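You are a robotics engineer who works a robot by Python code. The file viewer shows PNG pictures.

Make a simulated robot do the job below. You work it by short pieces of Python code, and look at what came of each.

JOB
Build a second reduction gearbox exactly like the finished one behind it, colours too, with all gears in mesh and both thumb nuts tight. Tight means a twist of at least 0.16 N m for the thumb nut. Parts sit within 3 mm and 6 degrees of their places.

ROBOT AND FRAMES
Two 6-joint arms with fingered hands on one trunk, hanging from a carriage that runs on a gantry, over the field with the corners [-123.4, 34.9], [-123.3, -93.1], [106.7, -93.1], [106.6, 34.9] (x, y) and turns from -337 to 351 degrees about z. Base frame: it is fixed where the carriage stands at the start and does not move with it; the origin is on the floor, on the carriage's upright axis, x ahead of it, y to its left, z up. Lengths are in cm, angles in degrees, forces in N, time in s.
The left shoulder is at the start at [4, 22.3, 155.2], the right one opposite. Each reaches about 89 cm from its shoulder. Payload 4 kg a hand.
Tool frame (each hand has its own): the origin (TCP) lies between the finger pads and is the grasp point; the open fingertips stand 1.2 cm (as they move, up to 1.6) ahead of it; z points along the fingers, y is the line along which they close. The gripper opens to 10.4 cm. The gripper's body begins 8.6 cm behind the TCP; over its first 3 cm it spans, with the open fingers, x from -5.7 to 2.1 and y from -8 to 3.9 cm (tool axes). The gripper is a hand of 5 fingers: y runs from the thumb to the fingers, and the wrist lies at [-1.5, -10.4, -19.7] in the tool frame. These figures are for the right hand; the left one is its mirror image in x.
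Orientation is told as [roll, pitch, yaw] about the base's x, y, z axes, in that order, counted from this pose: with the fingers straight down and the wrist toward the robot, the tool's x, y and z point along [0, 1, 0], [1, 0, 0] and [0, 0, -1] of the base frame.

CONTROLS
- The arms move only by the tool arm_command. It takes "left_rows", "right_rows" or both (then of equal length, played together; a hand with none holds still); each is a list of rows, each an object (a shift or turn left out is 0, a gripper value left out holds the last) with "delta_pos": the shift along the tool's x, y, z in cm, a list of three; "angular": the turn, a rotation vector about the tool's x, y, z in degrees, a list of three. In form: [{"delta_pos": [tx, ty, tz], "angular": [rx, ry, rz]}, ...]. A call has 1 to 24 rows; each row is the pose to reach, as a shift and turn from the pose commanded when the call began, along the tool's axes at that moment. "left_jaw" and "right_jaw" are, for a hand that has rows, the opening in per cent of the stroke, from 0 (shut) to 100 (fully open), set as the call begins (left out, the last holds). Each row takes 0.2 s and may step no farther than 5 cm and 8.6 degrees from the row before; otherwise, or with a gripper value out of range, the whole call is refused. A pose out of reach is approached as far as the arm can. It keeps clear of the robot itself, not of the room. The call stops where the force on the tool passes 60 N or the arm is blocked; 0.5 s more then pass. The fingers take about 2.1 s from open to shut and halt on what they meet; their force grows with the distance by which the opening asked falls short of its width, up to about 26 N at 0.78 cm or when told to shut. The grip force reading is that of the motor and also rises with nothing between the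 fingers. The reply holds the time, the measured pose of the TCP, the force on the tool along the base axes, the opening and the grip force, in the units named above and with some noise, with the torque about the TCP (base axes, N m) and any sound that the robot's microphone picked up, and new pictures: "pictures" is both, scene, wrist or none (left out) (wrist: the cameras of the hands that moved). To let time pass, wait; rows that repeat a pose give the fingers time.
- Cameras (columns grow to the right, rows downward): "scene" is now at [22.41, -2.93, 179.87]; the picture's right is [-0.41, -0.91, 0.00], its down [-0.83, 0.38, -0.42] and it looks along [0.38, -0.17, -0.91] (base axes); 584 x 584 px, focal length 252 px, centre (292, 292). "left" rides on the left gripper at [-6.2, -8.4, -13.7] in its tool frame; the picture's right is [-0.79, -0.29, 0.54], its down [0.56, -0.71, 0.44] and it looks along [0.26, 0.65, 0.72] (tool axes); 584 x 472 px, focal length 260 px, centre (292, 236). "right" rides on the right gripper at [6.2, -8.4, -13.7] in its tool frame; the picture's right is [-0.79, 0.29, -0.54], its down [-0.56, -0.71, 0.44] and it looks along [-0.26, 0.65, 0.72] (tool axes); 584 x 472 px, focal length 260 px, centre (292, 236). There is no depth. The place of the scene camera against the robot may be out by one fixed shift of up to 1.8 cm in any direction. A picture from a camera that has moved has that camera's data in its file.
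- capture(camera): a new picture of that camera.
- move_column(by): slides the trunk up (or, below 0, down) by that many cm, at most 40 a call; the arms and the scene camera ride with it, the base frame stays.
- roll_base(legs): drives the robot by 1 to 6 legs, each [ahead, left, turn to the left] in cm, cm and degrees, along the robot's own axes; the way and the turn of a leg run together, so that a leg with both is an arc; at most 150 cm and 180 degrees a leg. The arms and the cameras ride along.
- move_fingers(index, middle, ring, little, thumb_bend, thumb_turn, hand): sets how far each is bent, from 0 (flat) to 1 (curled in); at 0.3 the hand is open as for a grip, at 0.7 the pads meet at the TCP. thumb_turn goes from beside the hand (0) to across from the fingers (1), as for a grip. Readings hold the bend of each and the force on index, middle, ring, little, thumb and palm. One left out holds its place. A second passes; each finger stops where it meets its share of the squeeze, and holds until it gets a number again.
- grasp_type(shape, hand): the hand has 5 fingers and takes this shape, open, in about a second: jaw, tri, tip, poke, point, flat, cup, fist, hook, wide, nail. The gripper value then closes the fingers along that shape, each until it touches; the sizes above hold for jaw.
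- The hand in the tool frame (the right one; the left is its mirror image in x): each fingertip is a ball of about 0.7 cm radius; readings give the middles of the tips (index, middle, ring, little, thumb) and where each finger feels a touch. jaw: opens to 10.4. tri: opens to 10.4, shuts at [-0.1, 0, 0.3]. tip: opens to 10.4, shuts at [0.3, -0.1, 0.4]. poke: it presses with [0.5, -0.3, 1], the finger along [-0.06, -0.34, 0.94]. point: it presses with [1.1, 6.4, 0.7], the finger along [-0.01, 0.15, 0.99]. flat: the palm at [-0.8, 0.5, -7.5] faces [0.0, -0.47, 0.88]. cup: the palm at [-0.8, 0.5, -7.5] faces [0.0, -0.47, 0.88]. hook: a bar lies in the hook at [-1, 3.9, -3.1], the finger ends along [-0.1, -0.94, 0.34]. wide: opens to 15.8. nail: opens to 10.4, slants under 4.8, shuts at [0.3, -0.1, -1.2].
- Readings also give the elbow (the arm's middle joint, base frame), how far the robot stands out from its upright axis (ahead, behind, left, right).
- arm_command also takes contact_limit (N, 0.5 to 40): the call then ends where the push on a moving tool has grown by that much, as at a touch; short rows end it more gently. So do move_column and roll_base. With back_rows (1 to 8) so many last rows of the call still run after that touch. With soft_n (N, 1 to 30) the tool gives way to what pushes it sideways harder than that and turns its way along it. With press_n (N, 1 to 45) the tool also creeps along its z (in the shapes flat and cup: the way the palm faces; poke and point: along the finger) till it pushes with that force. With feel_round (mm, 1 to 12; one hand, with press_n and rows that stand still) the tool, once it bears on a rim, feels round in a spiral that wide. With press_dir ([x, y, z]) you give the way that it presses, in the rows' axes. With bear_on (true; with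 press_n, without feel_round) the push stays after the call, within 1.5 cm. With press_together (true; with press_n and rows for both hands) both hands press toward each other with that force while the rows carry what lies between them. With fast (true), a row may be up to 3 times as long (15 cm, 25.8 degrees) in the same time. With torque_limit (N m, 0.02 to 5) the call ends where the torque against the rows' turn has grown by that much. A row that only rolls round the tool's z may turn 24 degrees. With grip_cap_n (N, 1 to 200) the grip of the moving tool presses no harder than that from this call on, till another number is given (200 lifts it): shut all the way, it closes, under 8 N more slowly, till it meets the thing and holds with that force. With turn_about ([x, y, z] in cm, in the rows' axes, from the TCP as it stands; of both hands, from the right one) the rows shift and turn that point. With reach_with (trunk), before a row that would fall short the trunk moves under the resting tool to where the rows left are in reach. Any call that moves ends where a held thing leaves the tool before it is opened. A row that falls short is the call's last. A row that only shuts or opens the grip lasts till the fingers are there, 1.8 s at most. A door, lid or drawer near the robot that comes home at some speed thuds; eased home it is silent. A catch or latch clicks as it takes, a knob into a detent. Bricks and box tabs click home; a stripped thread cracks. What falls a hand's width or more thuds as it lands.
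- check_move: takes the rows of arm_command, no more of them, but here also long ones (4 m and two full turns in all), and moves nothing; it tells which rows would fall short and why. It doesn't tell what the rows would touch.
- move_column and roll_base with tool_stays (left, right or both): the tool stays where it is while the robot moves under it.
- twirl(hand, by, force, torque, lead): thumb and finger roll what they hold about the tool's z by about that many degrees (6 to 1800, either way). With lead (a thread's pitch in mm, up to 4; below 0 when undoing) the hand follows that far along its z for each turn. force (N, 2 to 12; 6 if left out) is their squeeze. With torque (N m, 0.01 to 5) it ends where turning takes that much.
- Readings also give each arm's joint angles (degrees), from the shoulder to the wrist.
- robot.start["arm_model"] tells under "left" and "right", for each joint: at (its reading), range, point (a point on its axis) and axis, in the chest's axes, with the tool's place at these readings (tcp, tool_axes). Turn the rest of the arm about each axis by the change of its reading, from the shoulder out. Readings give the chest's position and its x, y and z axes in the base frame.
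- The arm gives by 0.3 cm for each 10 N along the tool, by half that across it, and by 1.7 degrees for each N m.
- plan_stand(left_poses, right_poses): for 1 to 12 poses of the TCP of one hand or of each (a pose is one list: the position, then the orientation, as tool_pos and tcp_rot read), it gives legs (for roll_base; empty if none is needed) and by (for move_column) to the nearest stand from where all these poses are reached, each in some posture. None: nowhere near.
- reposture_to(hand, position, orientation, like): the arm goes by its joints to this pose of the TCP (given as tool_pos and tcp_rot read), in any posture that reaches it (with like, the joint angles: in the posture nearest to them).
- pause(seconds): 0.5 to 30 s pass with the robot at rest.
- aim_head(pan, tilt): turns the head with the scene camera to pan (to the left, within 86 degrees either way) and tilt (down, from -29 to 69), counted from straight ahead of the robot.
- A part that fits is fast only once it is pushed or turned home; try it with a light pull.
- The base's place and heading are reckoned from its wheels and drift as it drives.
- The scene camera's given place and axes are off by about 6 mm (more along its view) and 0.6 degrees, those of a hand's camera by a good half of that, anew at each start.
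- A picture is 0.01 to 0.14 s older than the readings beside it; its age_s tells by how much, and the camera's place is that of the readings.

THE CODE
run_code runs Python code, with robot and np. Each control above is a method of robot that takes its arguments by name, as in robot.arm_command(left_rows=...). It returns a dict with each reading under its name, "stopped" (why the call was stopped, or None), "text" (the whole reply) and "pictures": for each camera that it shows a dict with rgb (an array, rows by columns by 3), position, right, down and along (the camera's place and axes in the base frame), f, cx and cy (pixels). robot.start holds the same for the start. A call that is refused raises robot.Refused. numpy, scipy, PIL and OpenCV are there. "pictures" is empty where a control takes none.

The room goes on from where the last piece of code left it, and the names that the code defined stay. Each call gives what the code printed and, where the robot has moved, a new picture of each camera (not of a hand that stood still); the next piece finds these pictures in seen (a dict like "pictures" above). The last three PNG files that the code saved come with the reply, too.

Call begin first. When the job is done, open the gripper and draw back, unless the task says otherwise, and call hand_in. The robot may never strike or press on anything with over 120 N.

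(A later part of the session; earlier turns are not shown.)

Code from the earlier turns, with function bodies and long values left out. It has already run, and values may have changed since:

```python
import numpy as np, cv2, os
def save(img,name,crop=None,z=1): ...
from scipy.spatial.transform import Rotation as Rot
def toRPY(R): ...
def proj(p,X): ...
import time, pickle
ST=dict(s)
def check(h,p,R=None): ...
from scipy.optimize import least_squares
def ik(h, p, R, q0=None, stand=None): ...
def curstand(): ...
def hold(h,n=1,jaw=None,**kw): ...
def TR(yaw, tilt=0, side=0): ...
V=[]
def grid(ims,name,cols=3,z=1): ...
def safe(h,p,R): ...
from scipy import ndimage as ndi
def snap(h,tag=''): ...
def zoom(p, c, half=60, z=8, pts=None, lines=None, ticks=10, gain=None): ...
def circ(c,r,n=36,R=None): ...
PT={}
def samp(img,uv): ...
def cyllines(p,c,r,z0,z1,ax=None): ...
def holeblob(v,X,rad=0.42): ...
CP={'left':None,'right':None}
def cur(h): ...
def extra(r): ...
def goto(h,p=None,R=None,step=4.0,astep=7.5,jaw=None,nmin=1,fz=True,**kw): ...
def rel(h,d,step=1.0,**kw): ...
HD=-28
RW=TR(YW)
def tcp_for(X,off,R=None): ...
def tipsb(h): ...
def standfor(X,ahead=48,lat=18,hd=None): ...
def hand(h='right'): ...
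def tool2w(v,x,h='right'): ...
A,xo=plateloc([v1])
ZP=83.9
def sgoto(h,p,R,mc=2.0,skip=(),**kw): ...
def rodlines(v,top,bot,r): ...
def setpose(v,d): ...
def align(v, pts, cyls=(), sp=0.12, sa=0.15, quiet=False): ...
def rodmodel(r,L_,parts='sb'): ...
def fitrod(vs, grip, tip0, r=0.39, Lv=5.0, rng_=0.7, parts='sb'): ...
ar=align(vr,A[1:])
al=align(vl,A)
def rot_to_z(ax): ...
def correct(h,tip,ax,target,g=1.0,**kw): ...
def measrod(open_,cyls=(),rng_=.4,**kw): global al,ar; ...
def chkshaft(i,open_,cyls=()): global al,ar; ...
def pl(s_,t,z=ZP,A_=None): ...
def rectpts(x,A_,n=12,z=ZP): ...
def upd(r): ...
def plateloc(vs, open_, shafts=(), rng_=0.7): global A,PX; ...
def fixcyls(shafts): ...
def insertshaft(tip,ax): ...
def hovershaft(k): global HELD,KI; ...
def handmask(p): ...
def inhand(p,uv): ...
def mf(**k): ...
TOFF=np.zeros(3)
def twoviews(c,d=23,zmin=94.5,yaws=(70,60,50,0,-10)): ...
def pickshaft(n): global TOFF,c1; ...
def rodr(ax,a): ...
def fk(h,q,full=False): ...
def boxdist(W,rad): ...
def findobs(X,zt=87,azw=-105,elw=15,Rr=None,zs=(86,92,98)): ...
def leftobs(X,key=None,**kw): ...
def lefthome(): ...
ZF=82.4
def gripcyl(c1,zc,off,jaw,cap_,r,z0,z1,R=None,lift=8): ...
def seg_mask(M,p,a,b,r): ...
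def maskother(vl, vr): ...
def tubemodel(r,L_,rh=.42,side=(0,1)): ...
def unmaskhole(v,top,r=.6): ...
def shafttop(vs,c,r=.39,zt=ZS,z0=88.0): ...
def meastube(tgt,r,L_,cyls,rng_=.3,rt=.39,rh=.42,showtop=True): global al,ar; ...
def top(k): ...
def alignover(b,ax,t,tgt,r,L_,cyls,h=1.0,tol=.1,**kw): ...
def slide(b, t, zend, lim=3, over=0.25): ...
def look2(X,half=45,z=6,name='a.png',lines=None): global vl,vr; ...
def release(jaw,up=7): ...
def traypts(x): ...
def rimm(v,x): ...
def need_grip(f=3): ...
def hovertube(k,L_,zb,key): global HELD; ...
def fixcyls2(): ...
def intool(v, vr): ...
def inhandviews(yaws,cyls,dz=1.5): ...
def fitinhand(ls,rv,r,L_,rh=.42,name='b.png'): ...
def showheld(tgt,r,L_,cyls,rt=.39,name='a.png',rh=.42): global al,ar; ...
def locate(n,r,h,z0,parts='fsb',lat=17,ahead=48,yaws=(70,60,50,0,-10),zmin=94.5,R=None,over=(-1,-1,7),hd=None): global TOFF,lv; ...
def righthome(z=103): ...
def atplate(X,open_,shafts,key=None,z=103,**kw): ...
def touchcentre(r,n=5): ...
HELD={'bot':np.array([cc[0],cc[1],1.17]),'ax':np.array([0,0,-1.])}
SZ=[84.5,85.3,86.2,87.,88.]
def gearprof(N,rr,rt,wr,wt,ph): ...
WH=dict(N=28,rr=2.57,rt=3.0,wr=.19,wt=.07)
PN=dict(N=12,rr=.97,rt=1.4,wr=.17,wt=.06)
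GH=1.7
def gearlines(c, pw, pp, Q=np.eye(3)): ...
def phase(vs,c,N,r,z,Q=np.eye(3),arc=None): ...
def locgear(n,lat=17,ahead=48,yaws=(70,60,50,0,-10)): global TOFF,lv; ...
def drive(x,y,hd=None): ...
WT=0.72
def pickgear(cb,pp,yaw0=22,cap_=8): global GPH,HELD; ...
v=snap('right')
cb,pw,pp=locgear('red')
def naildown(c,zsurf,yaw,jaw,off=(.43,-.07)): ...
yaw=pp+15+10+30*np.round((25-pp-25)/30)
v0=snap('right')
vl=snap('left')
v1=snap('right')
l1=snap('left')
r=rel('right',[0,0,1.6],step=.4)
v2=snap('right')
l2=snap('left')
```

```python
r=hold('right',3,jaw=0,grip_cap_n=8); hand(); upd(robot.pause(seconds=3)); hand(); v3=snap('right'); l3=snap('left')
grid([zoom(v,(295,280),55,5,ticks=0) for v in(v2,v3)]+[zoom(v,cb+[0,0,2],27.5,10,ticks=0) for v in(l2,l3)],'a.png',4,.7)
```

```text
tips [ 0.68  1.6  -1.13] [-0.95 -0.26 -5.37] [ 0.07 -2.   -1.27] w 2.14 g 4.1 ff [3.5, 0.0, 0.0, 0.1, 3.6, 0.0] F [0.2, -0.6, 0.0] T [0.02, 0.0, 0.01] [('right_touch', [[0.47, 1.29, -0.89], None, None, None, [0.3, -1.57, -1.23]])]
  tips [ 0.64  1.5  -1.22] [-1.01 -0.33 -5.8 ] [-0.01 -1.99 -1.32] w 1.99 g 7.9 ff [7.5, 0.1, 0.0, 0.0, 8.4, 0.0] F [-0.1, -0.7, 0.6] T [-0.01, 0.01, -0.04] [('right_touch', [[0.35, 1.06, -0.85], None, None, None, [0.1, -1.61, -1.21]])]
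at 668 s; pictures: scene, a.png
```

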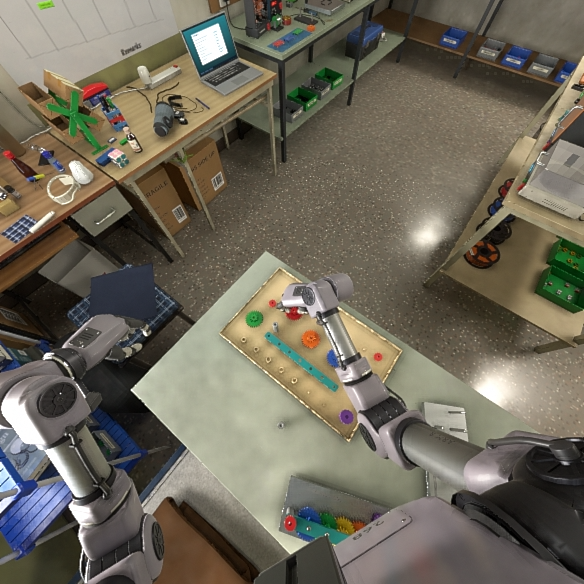

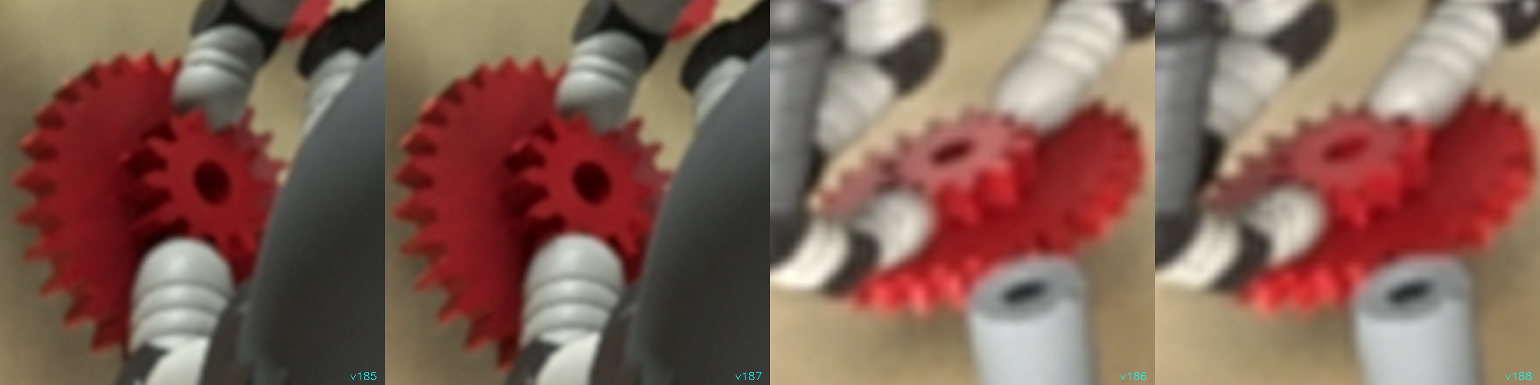

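```python
GCOL={'red':(190,35,42),'orange':(225,105,35),'yellow':(215,185,30),'green':(30,140,50),'blue':(40,80,180),'purple':(120,60,160),'teal':(40,150,140)}
def cmask(v,n,lo=.22,hi=.55):
    c=v['rgb'].astype(np.float32); m=c.mean(2,keepdims=True); ch=(c-m)/(m+20); g=np.array(GCOL[n],float); d=(g-g.mean()); nr=np.linalg.norm(d)/(g.mean()+20); d/=np.linalg.norm(d)
    pr=ch@d; pe=np.linalg.norm(ch-pr[...,None]*d,axis=2); lo*=nr/1.1; hi*=nr/1.1
    if n in('yellow','orange'): lo+=.12; hi+=.12
    return np.clip((pr-lo)/(hi-lo),0,1)*np.clip((0.30*pr+.12-pe)/.08,0,1)
def Qof(tx,ty): return rot_to_z(np.array([tx,ty,1.])/np.linalg.norm([tx,ty,1.])).T
def gearsolid(x,dr=0):
    w=dict(WH);p=dict(PN)
    return [(gearprof(ph=x[5],**w),0.03,WT),(gearprof(ph=x[5],**p),WT,GH)]
def render(v,roi,solids,c,Q,ss=4):
    x0,y0,x1,y1=roi; M=np.zeros(((y1-y0)*ss,(x1-x0)*ss),np.uint8)
    for P_,za,zb in solids:
        for z in np.linspace(za,zb,max(3,int((zb-za)*12))):
            uv=(proj(v,c+(P_+[0,0,z])@Q.T)-[x0,y0])*ss-.5; cv2.fillPoly(M,[np.round(uv*16).astype(np.int32)],255,cv2.LINE_8,4)
    return cv2.GaussianBlur(cv2.resize(M,(x1-x0,y1-y0),interpolation=cv2.INTER_AREA).astype(np.float32)/255,(0,0),.7)
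def fitsolid(vs,n,x0,solidf,rad,hgt,holes=(),prior=(.3,.3,.3,.1,.1,20),free=(0,1,2,3,4,5),searchph=None):
    D_=[]
    for v in vs:
        uv=np.vstack([proj(v,circ(np.array(x0[:3])+[0,0,z],rad+.9)) for z in(-.7,hgt+.7)]); roi=(int(max(0,uv[:,0].min())),int(max(0,uv[:,1].min())),int(min(584,uv[:,0].max())),int(min(472,uv[:,1].max())))
        m=cmask(v,n)[roi[1]:roi[3],roi[0]:roi[2]]; ig=handmask(v)[roi[1]:roi[3],roi[0]:roi[2]]>0; D_.append((v,roi,m,~ig))
    x0=np.array(x0,float); free=list(free); sc=np.array([1,1,1,.3,.3,20.])
    def full(y): x=x0.copy(); x[free]+=y*sc[free]; return x
    def f(y,bl=0):
        x=full(y); Q=Qof(x[3],x[4]); S_=solidf(x); out=[]
        for v,roi,m,ok in D_:
            d=render(v,roi,S_,x[:3],Q)-m
            d=d*ok
            if bl: d=cv2.GaussianBlur(d,(0,0),bl)
            out.append(d[ok]/.35)
        for v,uv in holes: out.append((proj(v,x[:3]+Q@[0,0,hgt])-uv)/.12)
        return np.concatenate(out+[((x-x0)/prior)[free]])
    def jac(y,bl=0):
        J=[]
        for i in range(len(y)):
            e=np.zeros(len(y)); e[i]=.025; J.append((f(y+e,bl)-f(y-e,bl))/.05)
        return np.array(J).T
    y=least_squares(f,np.zeros(len(free)),jac,args=(2.0,),max_nfev=10,loss='soft_l1').x
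    if searchph and 5 in free:
        k=free.index(5); cand=[y+np.eye(len(y))[k]*a/20 for a in np.arange(-searchph,searchph+.1,1.5)]; y=min(cand,key=lambda y_:(f(y_)**2).sum())
    o=least_squares(f,y,jac,max_nfev=12,loss='soft_l1'); x=full(o.x); return x,D_
def maskother(vl,vr):
    M=handmask(vl).copy(); T=vr['tips']['right']; W=lambda x:tool2w(vr,x)
    ch=((0,(.1,1.9,.1),(.2,3.6,-1.6)),(4,(0,-1.8,-.9),(0,-3.2,-3.2)),(1,(0,1.8,1.0),(0,3.8,.3))) if ST['right_shape']=='nail' else ((0,(.1,1.5,-1.2),(.2,3,-3.5)),(1,(0,1.5,-1.2),(0,3,-3.5)),(4,(0,-1.5,-1.6),(0,-2.6,-4)))
    for i,d1,d2 in ch:
        seg_mask(M,vl,W(T[i]),W(T[i]+d1),.85); seg_mask(M,vl,W(T[i]+d1),W(T[i]+d2),1.0)
    vl['mask']=M
def selfmask(vr):
    if ST['right_shape']!='nail': return
    M=np.zeros((472,584),np.uint8); B=np.array([(584,180),(480,170),(400,152),(365,155),(345,175),(330,245),(316,272),(308,300),(300,345),(350,375),(400,325),(440,375),(520,440),(530,472),(584,472)]); cv2.fillPoly(M,[B.astype(np.int32)],1)
    T=vr['tips']['right']; W=lambda x:tool2w(vr,x)
    for i,d1,d2 in((0,(.1,1.9,.1),(.2,3.6,-1.6)),(4,(0,-1.8,-.9),(0,-3.2,-3.2))): seg_mask(M,vr,W(T[i]),W(T[i]+d1),.85); seg_mask(M,vr,W(T[i]+d1),W(T[i]+d2),1.05)
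    vr['mask']=M
def measgear(n,tgt,cyls,searchph=None,name='a.png'):
    global ar,al,GPH
    upd(robot.pause(seconds=0.5)); vr=snap('right'); vl=snap('left'); maskother(vl,vr); selfmask(vr)
    b0=tool2w(vr,HELD['bot']); a0=vr['Rt']@HELD['ax']
    # the gear hides landmarks: mask it for the alignment
    vv=[]
    for v in(vr,vl):
        w=dict(v); M=handmask(v).copy(); cv2.fillConvexPoly(M,cv2.convexHull(np.vstack([proj(v,circ(b0+a0*z,3.4)) for z in(-.3,1.9)]).astype(np.int32)),1); w['mask']=M
        a=align(w,[],cyls); a['mask0']=v['mask']; vv.append(a)
    t=shafttop(vv,tgt,.39,tgt[2],tgt[2]-2.4)
    ar,al=[dict(a,mask=a['mask0']) for a in vv]
    b0=tool2w(ar,HELD['bot']); a0=ar['Rt']@HELD['ax']; yaw=toRPY(ar['Rt'])[2]; hb=holeblob(ar,b0+a0*GH)
    x,D_=fitsolid([ar,al],n,np.r_[b0,a0[:2]/a0[2],GPH+yaw],gearsolid,3,GH,[(ar,np.array(hb[:2]))] if hb else [],searchph=searchph)
    Q=Qof(x[3],x[4]); ax=Q[:,2]; b=x[:3]; HELD['bot']=(b-ar['pt'])@ar['Rt']; HELD['ax']=ax@ar['Rt']; GPH=x[5]-yaw
    print('  gear in tool',HELD['bot'],'tilt',np.degrees(x[3:5]),'phase',round(x[5],1),'vs target',b-t,'hole res',proj(ar,b+ax*GH)-hb[:2] if hb else None)
    ims=[zoom(v,b+[0,0,.4],58,5,lines=gearlines(b,x[5],x[5],Q)+[b+(gearprof(ph=x[5],**WH)+[0,0,.03])@Q.T][:v is al]+cyllines(v,t,.39,t[2]-2.5,t[2]),ticks=0) for v in(ar,al)]
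    for v,roi,m,ok in D_:
        R_=render(v,roi,gearsolid(x),b,Q); im=(np.dstack([m,R_,~ok*.4])*255).astype(np.uint8); k=290/max(im.shape[:2]); ims.append(cv2.resize(im,None,fx=k,fy=k))
    sm=np.zeros((580,290,3),np.uint8)
    for j,im in enumerate(ims[2:]): sm[290*j:290*j+im.shape[0],:im.shape[1]]=im
    save(np.hstack(ims[:2]+[sm]),name); return b,ax,t,x[5]
rel('right',[0,0,8],step=1.5); hand(); need_grip()
HELD={'bot':np.array([.28,-.25,.35]),'ax':np.array([0,0,-1.])}; GPH=pp-yaw
atplate(A[0],[],range(5),'G0',zt=89); hand(); need_grip()
goto('right',tcp_for(top(0)+[0,0,5],HELD['bot']),RW); goto('right',tcp_for(top(0)+[0,0,2.0],HELD['bot']),RW,step=2,contact_limit=3)
t_=time.time(); b,ax,t,ph=measgear('red',top(0),fixcyls2(),searchph=9); print(time.time()-t_)
```

```text
tips [ 0.64  1.5  -1.22] [-1.01 -0.33 -5.8 ] [ 0.12 -1.95 -1.28] w 1.97 g 7.9 ff [7.7, 0.0, 0.1, 0.1, 8.5, 0.0] F [0.5, -1.4, -0.2] T [0.0, 0.0, -0.05] [('right_touch', [[0.47, 1.07, -0.89], None, None, None, [0.19, -1.66, -1.23]])]
drive None [ 11.03  14.71 -27.75 138.08] []
  plate [-0.04 -0.14  0.16] 0.91 [(189, 94, 0.31)]
  obs az -108 el 15 d 20 [ 64.33 -18.69  88.3 ]
  tips [ 0.64  1.5  -1.22] [-1.01 -0.33 -5.8 ] [ 0.01 -2.03 -1.29] w 1.93 g 8.2 ff [8.6, 0.1, 0.0, 0.0, 9.1, 0.0] F [-0.2, -0.2, 0.0] T [0.02, 0.02, 0.0] [('right_touch', [[0.37, 1.09, -0.84], None, None, None, [0.22, -1.56, -1.18]])]
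  align right [-0.1  -0.16 -0.   -0.08  0.    0.  ] holes [] edges [2, 20, 19, 19, 12, 0, 0]
  align left [-0.06 -0.12 -0.    0.04  0.04 -0.  ] holes [] edges [17, 20, 0, 0, 0, 0, 13]
  target [0.02 0.05] [(190, 0, None), (191, 20, 0.27)]
  gear in tool [ 0.27 -0.22  0.29] tilt [-1.48  1.81] phase 6.8 vs target [-0.05 -0.1   2.06] hole res [0.7  0.18]
5.3671886920928955
at 684 s; pictures: scene, right, left, a.png
```

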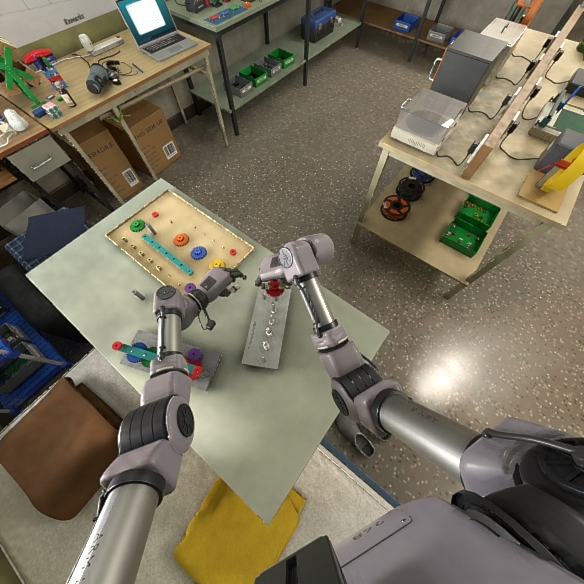

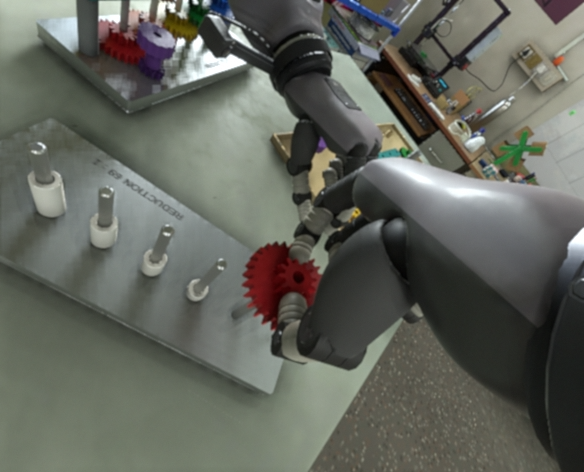

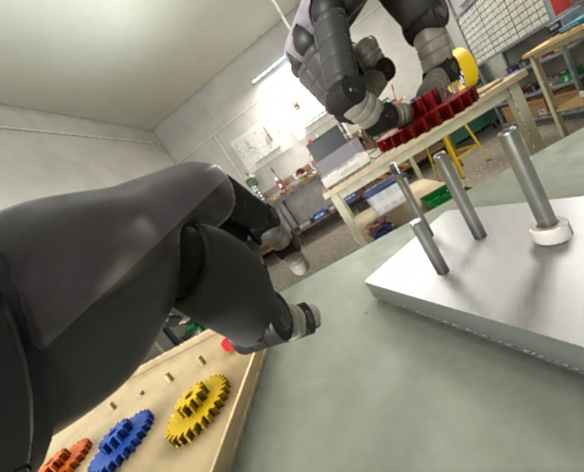

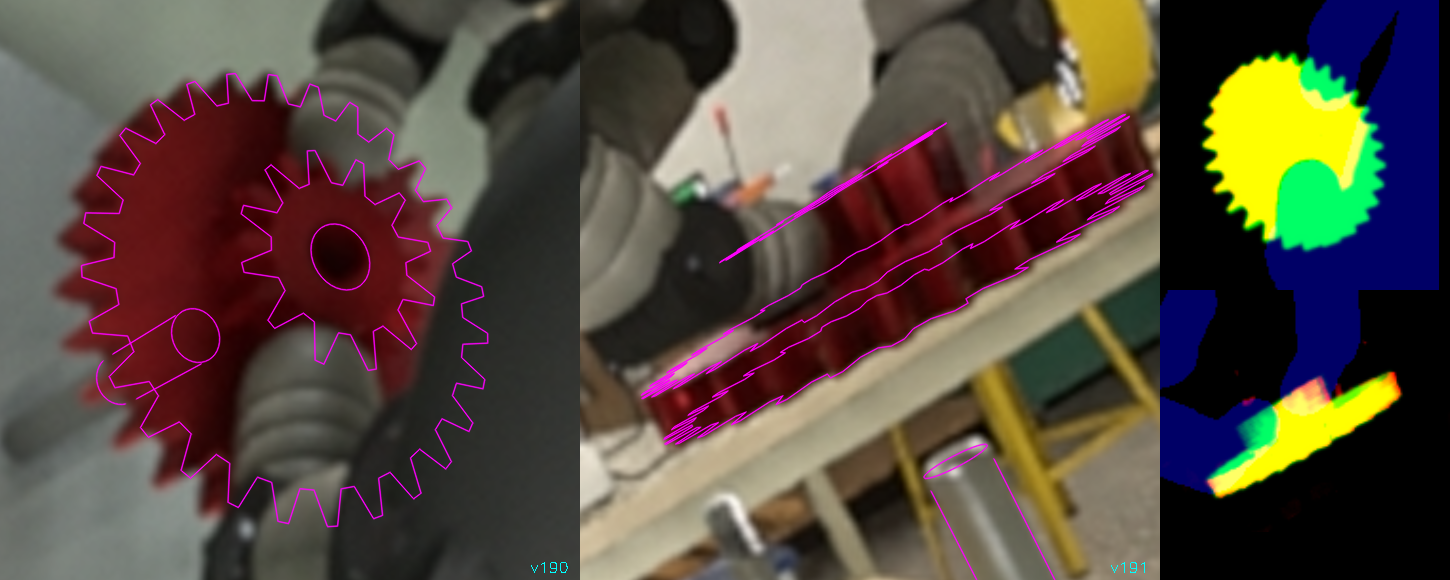

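```python
for yw in (29,19,9,0):
    for z in (93,84.3):
        p_=tcp_for([A[0][0],A[0][1],z-.3],HELD['bot'],TR(yw)); print(yw,z,ik('right',p_,TR(yw))[0],check('right',p_,TR(yw))[:90].replace('\n',' '))
```

```text
29 93 [ 20.45  -7.24   0.    91.02  22.98 -89.21 -51.23] every row is in reach right fingertips at the last pose, as now bent (base frame): [[53.6,
29 84.3 [ 19.46  -5.95   0.    76.76  25.14 -75.38 -57.71] every row is in reach right fingertips at the last pose, as now bent (base frame): [[53.6,
19 93 [ 18.    -9.27   0.    93.64  16.9  -85.12 -43.37] every row is in reach right fingertips at the last pose, as now bent (base frame): [[53.8,
19 84.3 [ 16.69  -7.6    0.    79.82  19.65 -70.85 -48.48] every row is in reach right fingertips at the last pose, as now bent (base frame): [[53.8,
9 93 [ 15.9  -11.77   0.    95.39   9.84 -81.13 -35.46] every row is in reach right fingertips at the last pose, as now bent (base frame): [[54.0,
9 84.3 [ 14.34  -9.65   0.    81.85  12.94 -66.42 -38.9 ] every row is in reach right fingertips at the last pose, as now bent (base frame): [[54.0,
0 93 [ 14.31 -14.29   0.    96.21   2.81 -77.61 -28.1 ] right hand would fall short: row 1 (row 1: the arm would meet the robot's body; short by 0
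0 84.3 [ 12.62 -11.73   0.    82.77   5.96 -62.61 -29.75] right hand would fall short: row 1 (row 1: the arm would meet the robot's body; short by 0
at 684 s; pictures: scene
```

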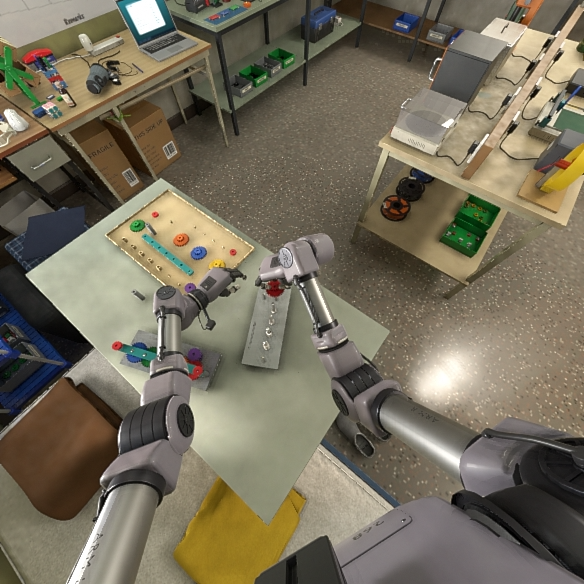

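```python
def aligngear(n,tgt,b,ax,t,dyaw=0,h=1.3):
    for it in range(4):
        dR=Rot.from_euler('z',dyaw if it==0 else 0,degrees=True).as_matrix()@Rot.from_rotvec(Rot.from_matrix(rot_to_z(ax)).as_rotvec()*(.9 if it==0 else .6)).as_matrix(); p,R=cur('right')
        goto('right',t+[0,0,h]+dR@(p-b),dR@R,step=1,astep=3,fz=False)
        b,ax,t,ph=measgear(n,tgt,fixcyls2())
        if np.hypot(*(b-t)[:2])<.12 and np.degrees(np.arccos(ax[2]))<1.3: return b,ax,t,ph
    raise RuntimeError('not aligned')
b,ax,t,ph=aligngear('red',top(0),b,ax,t)
zb=slide(b,t,87.25,lim=3,over=0); look2(A[0]+[0,0,5],60,5,name='b.png')
```

```text
align right [-0.09 -0.19  0.   -0.05 -0.02 -0.05] holes [] edges [0, 19, 20, 20, 15, 0, 0]
  align left [-0.06 -0.12 -0.    0.05  0.05 -0.  ] holes [] edges [18, 19, 0, 0, 0, 0, 13]
  target [0.02 0.04] [(192, 0, None), (193, 21, 0.23)]
  gear in tool [ 0.28 -0.25  0.25] tilt [0.08 0.64] phase 6.6 vs target [-0.08 -0.08  1.32] hole res [0.75 0.14]
  tips [ 0.64  1.5  -1.22] [-1.01 -0.33 -5.8 ] [ 0.01 -2.03 -1.29] w 1.93 g 7.9 ff [8.3, 0.0, 0.1, 0.0, 9.2, 0.1] F [-1.0, 0.0, -0.1] T [0.0, -0.04, 0.04] [('right_touch', [[0.36, 1.07, -0.9], None, None, None, [0.14, -1.6, -1.15]])]
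bottom at 87.25 wanted 87.25
at 690 s; pictures: scene, right, a.png, b.png
```

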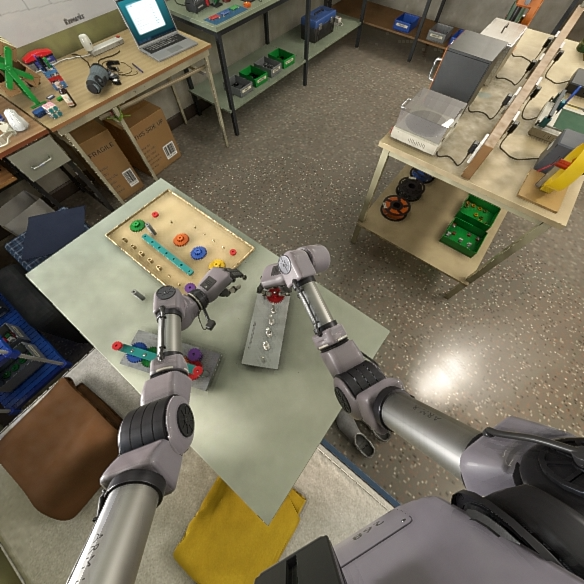

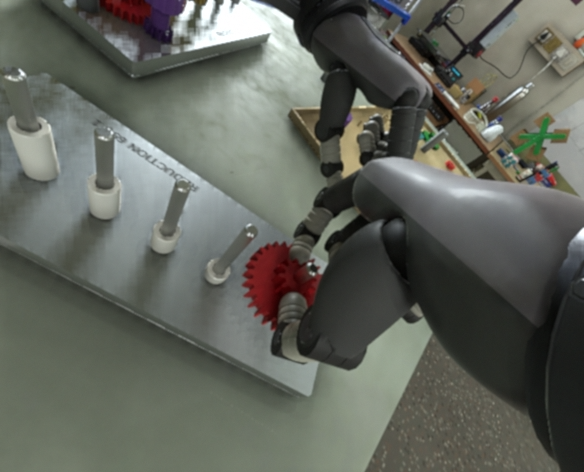

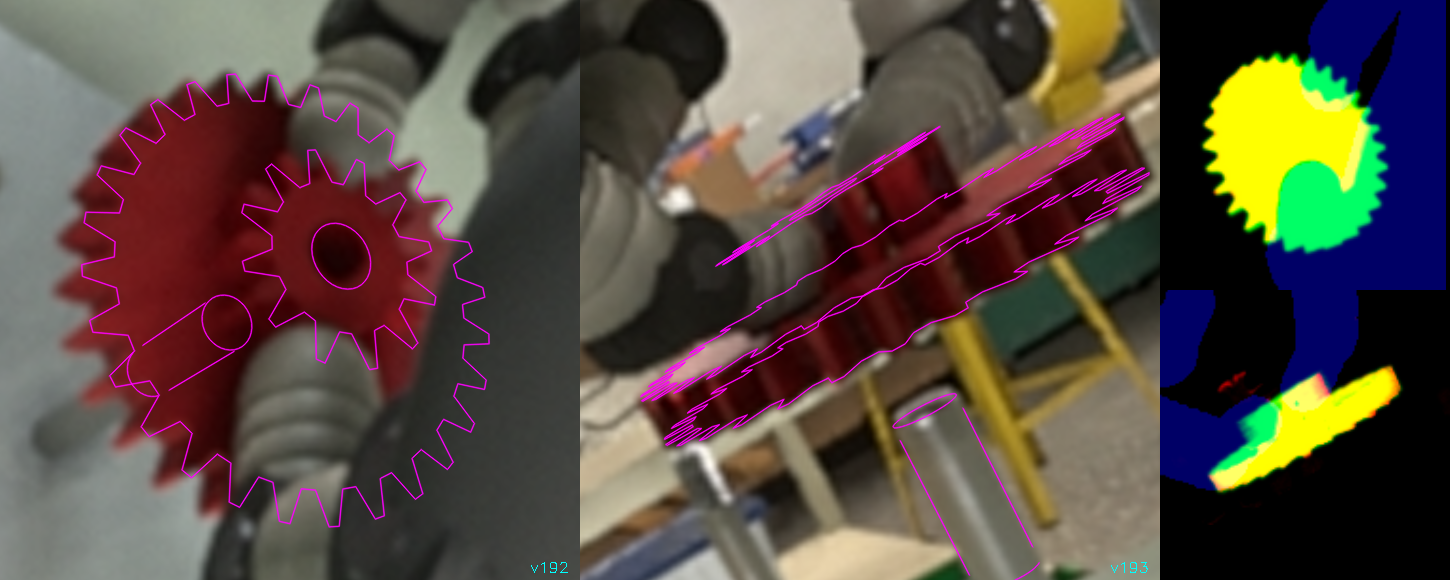

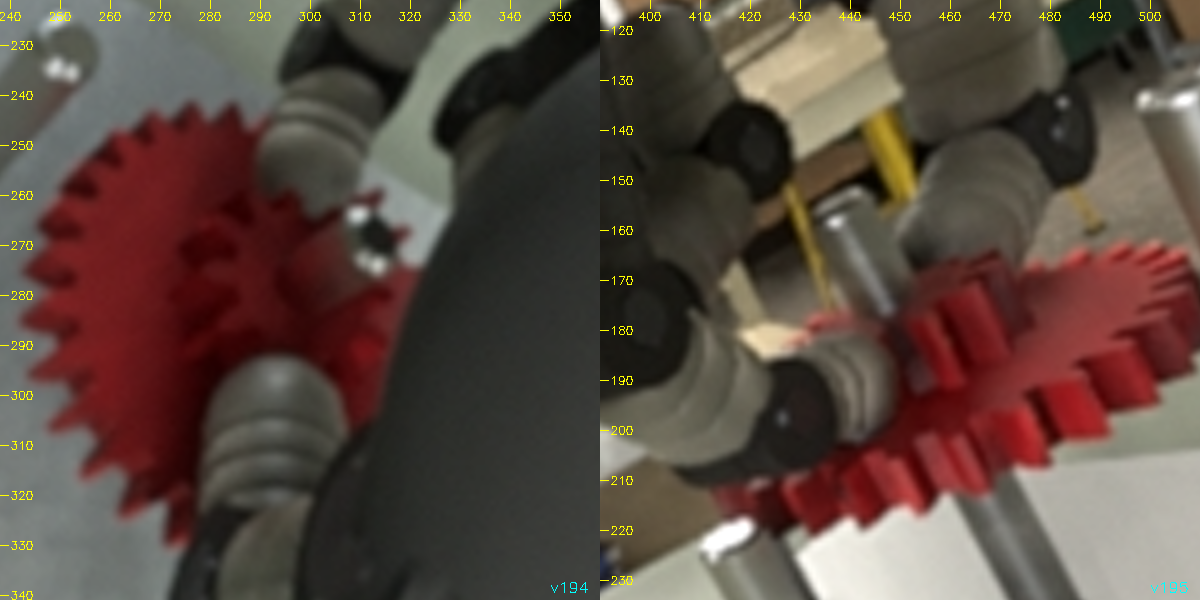

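```python
release(36,6)
def checkgear(n,k,name='a.png'):
    global ar,al
    goto('right',[A[k][0]+0,A[k][1]-6,96],RW); upd(robot.pause(seconds=.5)); vr=snap('right'); vl=snap('left'); maskother(vl,vr); selfmask(vr)
    ar=align(vr,[],fixcyls2(),quiet=True); al=align(vl,[],fixcyls2(),quiet=True)
    c=np.array([A[k][0],A[k][1],ZP+.9*k]); pw,o1=phase([ar],c,28,2.78,WT); pp,o2=phase([ar],c,12,1.2,GH)
    cand=pw+np.arange(7)*360/28; e=(cand-pp+15)%30-15; ph=cand[np.abs(e).argmin()]
    x,D_=fitsolid([ar,al],n,np.r_[c,0,0,ph],gearsolid,3,GH,free=(2,)); print(n,'height above its place',round(x[2]-c[2],2),'wheel',round(pw,1),o1,'pinion',round(pp,1),o2,'->',round(ph,1),'diff',e[np.abs(e).argmin()].round(1))
    grid([zoom(v,c+[0,0,.8],58,5,lines=gearlines(c,ph,ph)+[c+(gearprof(ph=ph,**WH)+[0,0,.03])][:v is al],ticks=0) for v in(ar,al)],name,2); return ph,x[2]-c[2]
SZ[0]=86.; PH={}
PH[0],dz=checkgear('red',0)
```

```text
tips [ 0.83  2.44 -1.07] [-1.07 -0.42 -4.8 ] [ 0.04 -2.71 -1.31] w 3.78 g 0.0 ff [0.0, 0.0, 0.0, 0.1, 0.0, 0.0] F [0.3, 0.2, 0.3] T [0.03, -0.01, 0.01] []
red height above its place -0.04 wheel -3.5 [(np.float64(-3.5), np.float64(0.48))] pinion -1.5 [(np.float64(-1.5), np.float64(0.18))] -> -3.5 diff -1.9
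at 696 s; pictures: scene, right, a.png
```

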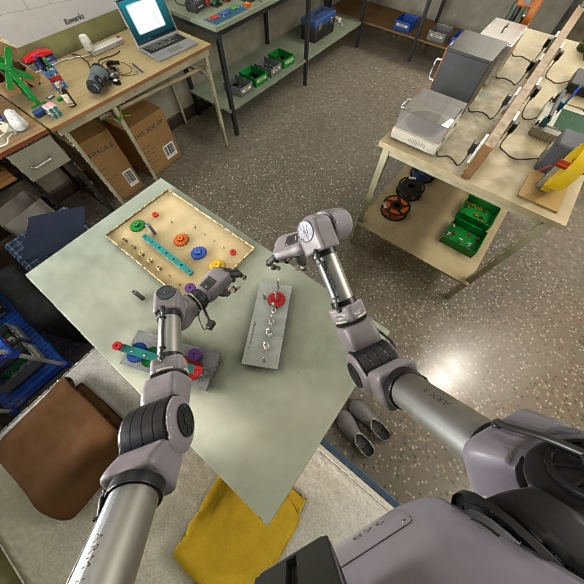

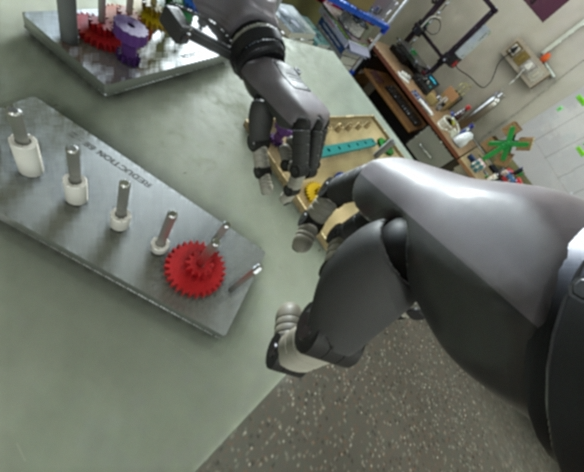

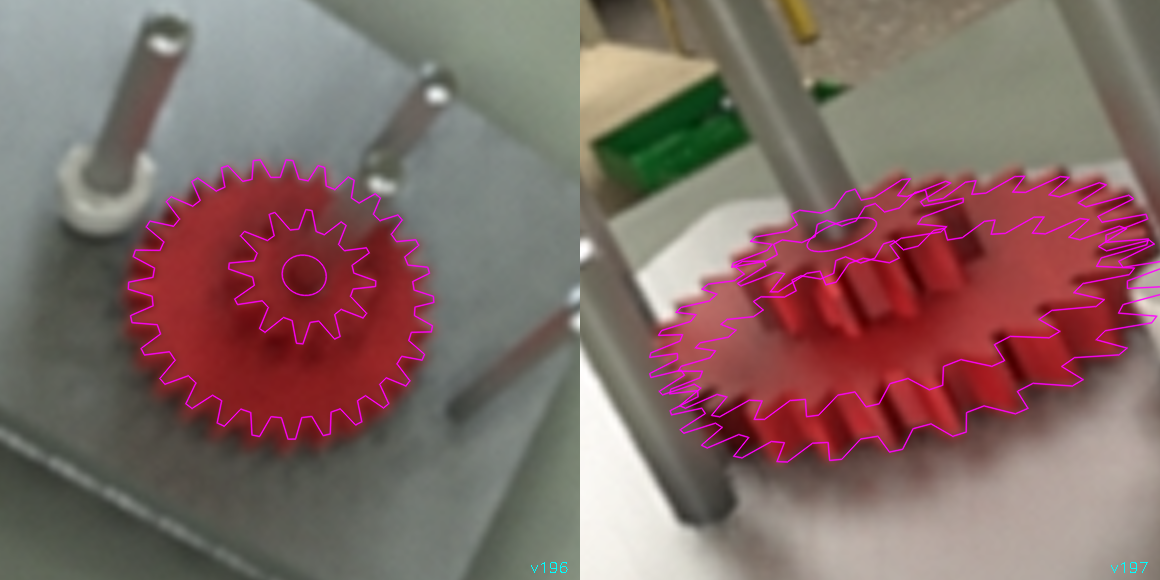

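```python
def pinphase(vs,c,rs=(1.12,1.22,1.3)):
    a=np.linspace(0,2*np.pi,192,endpoint=False); tot=0; out=[]
    for v in vs:
        f=0; w=v['position']-c; azc=np.arctan2(w[1],w[0])
        for r in rs:
            uv=proj(v,np.asarray(c)+np.c_[r*np.cos(a),r*np.sin(a),np.full(len(a),GH)]); L_=np.log(samp(v['rgb'].astype(np.float32),uv).max(1)+5); L_-=ndi.uniform_filter1d(L_,16,mode='wrap')
            ok=~inhand(v,uv)&(np.cos(a-azc)>-.75); f+=(L_*ok*np.exp(12j*a)).sum()/len(a)
        tot+=f; out.append((round(float(np.degrees(np.angle(f))/12),1),round(float(abs(f)),3)))
    return np.degrees(np.angle(tot))/12,out
print('test on tray views',pinphase([V[179],V[180]],cb),'true -3.4')
c=np.array([A[0][0],A[0][1],ZP]); print(pinphase([ar],c),pinphase([al],c))
def gearphase(k,extra_=True):
    c=np.array([A[k][0],A[k][1],ZP+.9*k]); vs=[]
    for d in ((0,-6),(5,-7)):
        goto('right',[A[k][0]+d[0],A[k][1]+d[1],93.5],RW); upd(robot.pause(seconds=.5)); vr=snap('right'); selfmask(vr); vs.append(align(vr,[],fixcyls2(),quiet=True))
    pw,o1=phase(vs,c,28,2.78,WT); pp,o2=pinphase(vs,c); cand=pw+np.arange(7)*360/28; e=(cand-pp+15)%30-15; j=np.abs(e).argmin()
    print('wheel',round(pw,1),o1,'pinion',round(pp,1),o2,'->',round(cand[j],1),'diff',e[j].round(1))
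    grid([zoom(v,c+[0,0,1.5],25,10,lines=gearlines(c,cand[j],cand[j])[1:],ticks=0) for v in vs],'a.png',2); return cand[j]
PH[0]=gearphase(0)
```

```text
test on tray views (np.float64(-2.8202486756780516), [(-2.0, 0.155), (-3.4, 0.203)]) true -3.4
(np.float64(-2.683897509470635), [(-2.7, 0.079)]) (np.float64(-14.181620198977), [(-14.2, 0.047)])
wheel -3.5 [(np.float64(-3.4), np.float64(0.46)), (np.float64(-3.6), np.float64(0.5))] pinion -2.9 [(-2.3, 0.092), (-3.4, 0.123)] -> -3.5 diff -0.6
at 698 s; pictures: scene, right, a.png
```

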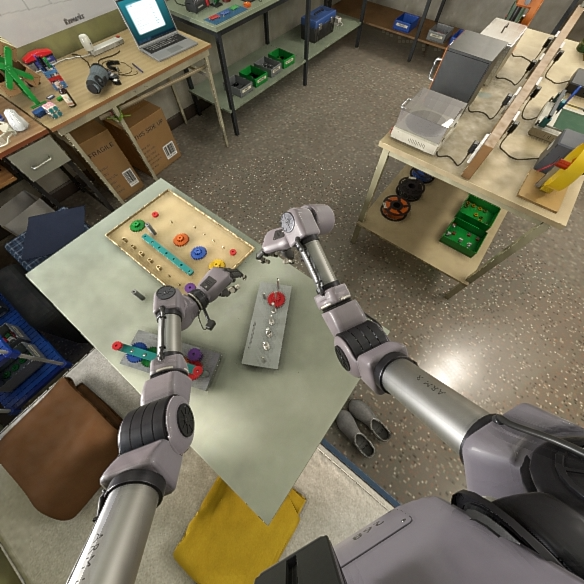

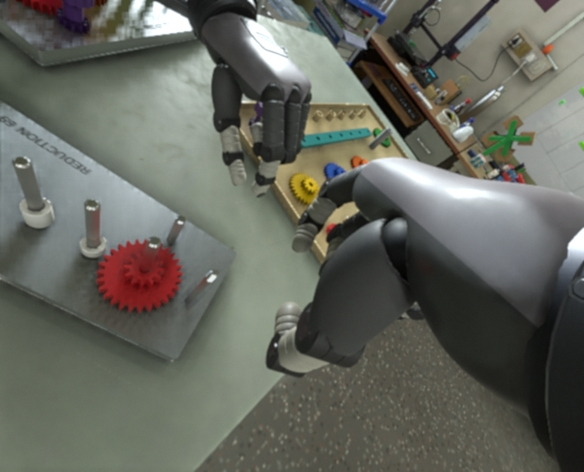

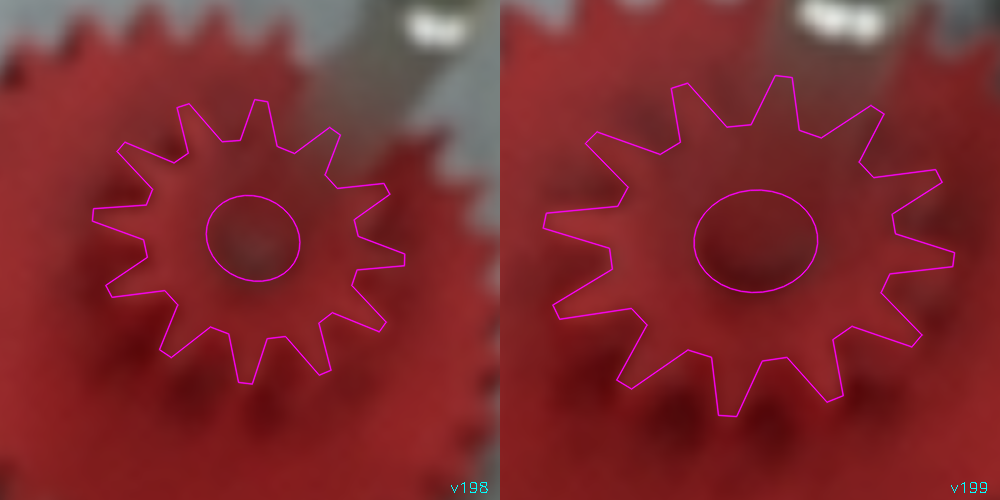

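```python
def pickgear(n,yaw0=25,lat=17):
    global HELD,GPH,cb,pw,pp
    cb,pw,pp=locgear(n,lat=lat); os.replace('a.png','b.png')
    cand=pw+np.arange(-3,4)*360/28; e=(cand-pp+15)%30-15; ph=cand[np.abs(e).argmin()]
    yaw=ph+25+30*np.round((yaw0-ph-25)/30); print('yaw',yaw,'phase',ph)
    p=naildown(cb,ZF+.75,yaw,38)
    if abs(p[2]-82.78)>.25: raise RuntimeError('height')
    hold('right',3,press_n=3); hold('right',10,jaw=0,grip_cap_n=7,press_n=3); CP['right']=None; hand(); v1=snap('right')
    rel('right',[0,0,1.6],step=.4); upd(robot.pause(seconds=2.5)); hand(); need_grip(2); v2=snap('right')
    rel('right',[0,0,8],step=1.5); hand(); need_grip(3); v3=snap('right')
    HELD={'bot':np.array([.28,-.2,.3]),'ax':np.array([0,0,-1.])}; GPH=ph-yaw
    grid([zoom(v,(295,280),55,4,ticks=0) for v in(v1,v2,v3)],'a.png',3); os.remove('b.png')
def atplate(X,open_,shafts,key=None,z=103,lat=13.5,ahead=54,**kw):
    righthome(z); lefthome()
    drive(*standfor(X,ahead,lat),HD if abs(curstand()[2]-HD)>1.5 else None)
    goto('right',[X[0]-3,X[1]-4.5,z-2],RW); upd(robot.pause(seconds=.5)); v=snap('right'); selfmask(v); plateloc([v],open_,shafts)
    leftobs(X,key,**kw)
pickgear('orange')
```

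```text
drive None [ 62.74  18.11 -27.32 138.  ] []
loc [ 97.36 -19.57] shift [0.06 0.06] score 1.73 [(200, 23, 0.72), (201, 24, 0.68)]
hole [ 97.34 -19.59  84.13] [[-0.2, 0.0], [0.1, -0.2]]
wheel -0.2616086180222487 [(np.float64(-0.2), np.float64(0.57)), (np.float64(-0.3), np.float64(0.61))] pinion -0.04505299906374887 [(np.float64(0.0), np.float64(0.53)), (np.float64(-0.1), np.float64(0.61))]
yaw 24.738391381977753 phase -0.2616086180222487
   ["stopped in row 17 (right hand): the force on the tool changed by as much as was asked; the commanded pose now lies on the row's line, as far along as the tool got"]
STOPPED stopped in row 17 (right hand): the force on the tool changed by as much as was asked; the commanded pose now lies on the row's line, as far along as the tool got
  tips [ 0.83  2.67 -1.15] [-1.07 -0.42 -4.8 ] [ 0.08 -2.78 -1.35] w 3.92 g 0.0 ff [0.0, 0.0, 0.1, 0.0, 0.2, 0.1] F [-0.5, 0.5, 0.6] T [0.0, -0.01, 0.02] []
tcp [ 97.53 -19.92  82.68] [-0.07  0.02 -0.47]
  tips [ 0.71  1.6  -1.14] [-0.93 -0.29 -5.67] [-0.03 -2.04 -1.28] w 2.28 g 7.1 ff [8.4, 0.1, 0.0, 0.1, 7.6, 0.0] F [0.2, 1.7, 3.2] T [0.01, -0.01, 0.05] [('right_touch', [[0.52, 1.26, -1.0], None, None, None, [0.25, -1.46, -1.07]])]
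  tips [ 0.71  1.6  -1.14] [-1.06 -0.33 -5.8 ] [ 0.09 -2.08 -1.3 ] w 2.14 g 6.5 ff [6.1, 0.1, 0.1, 0.0, 5.4, 0.1] F [-0.4, 0.1, -0.4] T [0.01, 0.0, 0.02] [('right_touch', [[0.54, 1.22, -0.97], None, None, None, [0.32, -1.54, -1.25]])]
  tips [ 0.71  1.6  -1.14] [-1.06 -0.33 -5.8 ] [ 0.09 -2.08 -1.3 ] w 2.14 g 6.3 ff [6.0, 0.1, 0.0, 0.0, 5.5, 0.1] F [0.6, -0.1, 0.0] T [0.0, -0.01, -0.03] [('right_touch', [[0.47, 1.13, -0.89], None, None, None, [0.19, -1.5, -1.32]])]
at 727 s; pictures: scene, right, left, a.png
```

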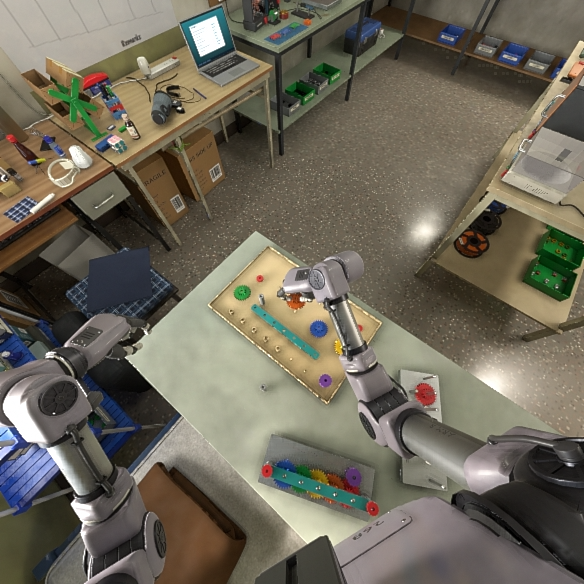

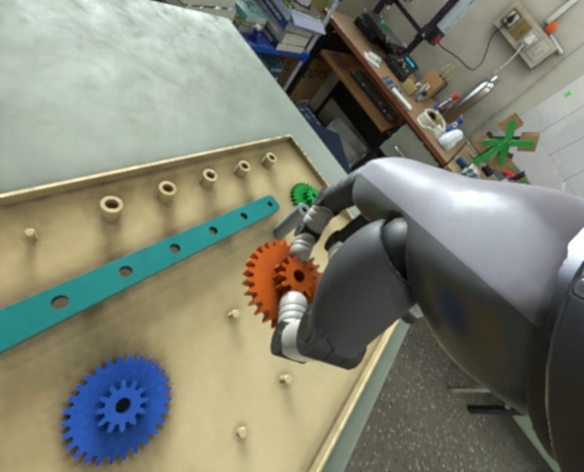

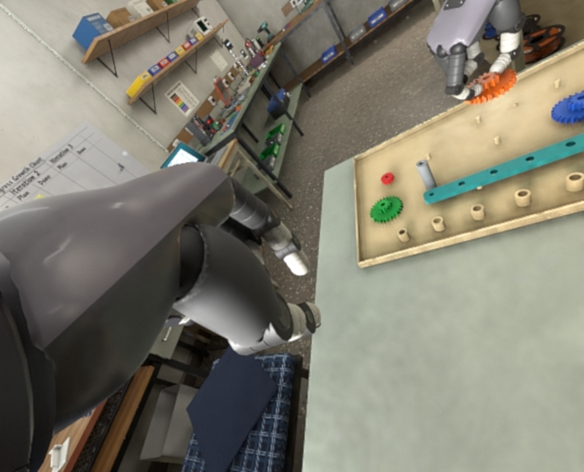

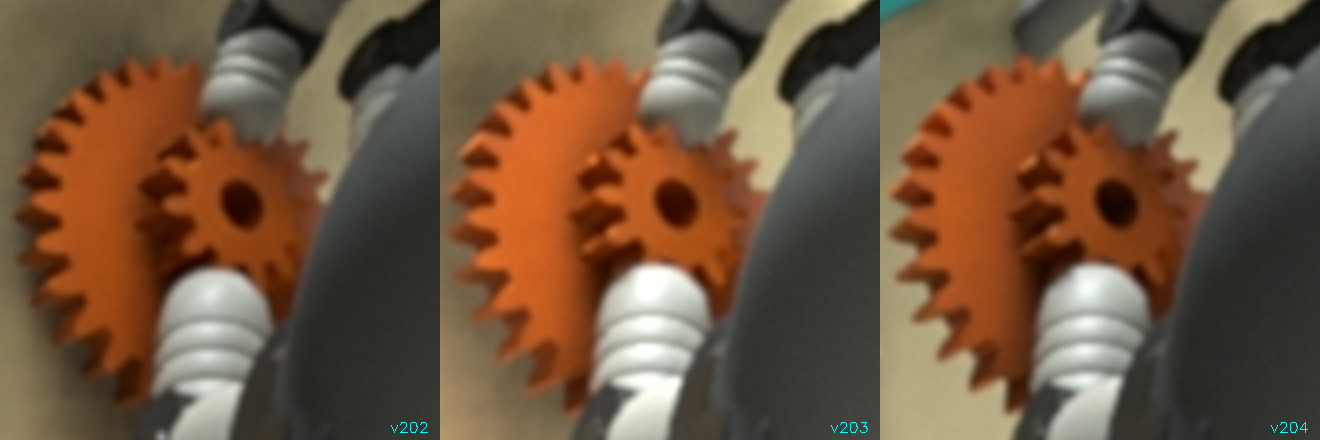

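```python
def cmask(v,n,lo=.22,hi=.55):
    c=v['rgb'].astype(np.float32); m=c.mean(2,keepdims=True); ch=(c-m)/(m+20); g=np.array(GCOL[n],float); d=(g-g.mean()); nr=np.linalg.norm(d)/(g.mean()+20); d/=np.linalg.norm(d)
    pr=ch@d; pe=np.linalg.norm(ch-pr[...,None]*d,axis=2); lo*=nr/1.1; hi*=nr/1.1
    if n in('yellow','orange'): lo+=.12; hi+=.12
    lim=(0.2*pr+.1) if n in('yellow','orange') else (0.3*pr+.12)
    return np.clip((pr-lo)/(hi-lo),0,1)*np.clip((lim-pe)/.08,0,1)
def meshphase(php,th):
    return th+180-3/7*(php-th)+360/56
def wrap(a,p): return (a+p/2)%p-p/2
def hovergear(n,k,yaw=10,lat=15.5):
    atplate(A[k],[],range(5),'G%d'%k,lat=lat,zt=89); hand(); need_grip(3)
    R=TR(yaw); goto('right',tcp_for(top(k)+[0,0,5],HELD['bot'],R),R); goto('right',tcp_for(top(k)+[0,0,2.0],HELD['bot'],R),R,step=2,contact_limit=3)
    b,ax,t,ph=measgear(n,top(k),fixcyls2(),searchph=6)
    th=np.degrees(np.arctan2(*(A[4]-A[0])[1::-1])); want=meshphase(PH[k-1],th); dy=wrap(want-ph,360/28); print('  turn needed',dy); return b,ax,t,ph,dy,want
b,ax,t,ph,dy,want=hovergear('orange',1)
```

```text
drive None [ 10.11  20.17 -27.32 138.01] []
  plate [ 0.04 -0.05  0.05] 0.75 [(205, 82, 0.28)]
  obs az -114 el 15 d 25 [ 66.06 -12.14  89.64]
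  tips [ 0.67  1.43 -1.14] [-1.03 -0.19 -5.91] [-0.03 -2.   -1.33] w 2.11 g 6.6 ff [6.6, 0.1, 0.0, 0.1, 6.1, 0.0] F [0.4, -0.8, -0.9] T [0.0, -0.01, -0.01] [('right_touch', [[0.44, 1.17, -0.82], None, None, None, [0.21, -1.54, -1.18]])]
  align right [-0.   -0.05 -0.   -0.03  0.04 -0.  ] holes [] edges [0, 0, 19, 13, 14, 0, 0]
  align left [-0.02 -0.01 -0.    0.03  0.01  0.01] holes [] edges [19, 19, 19, 0, 0, 0, 14]
  target [-0.02 -0.02] [(206, 0, None), (207, 21, 0.15)]
  gear in tool [ 0.31 -0.21  0.31] tilt [0.21 0.1 ] phase -13.9 vs target [0.03 0.08 2.02] hole res [0.45 1.36]
  turn needed -0.9379760917747948
at 741 s; pictures: scene, right, left, a.png
```

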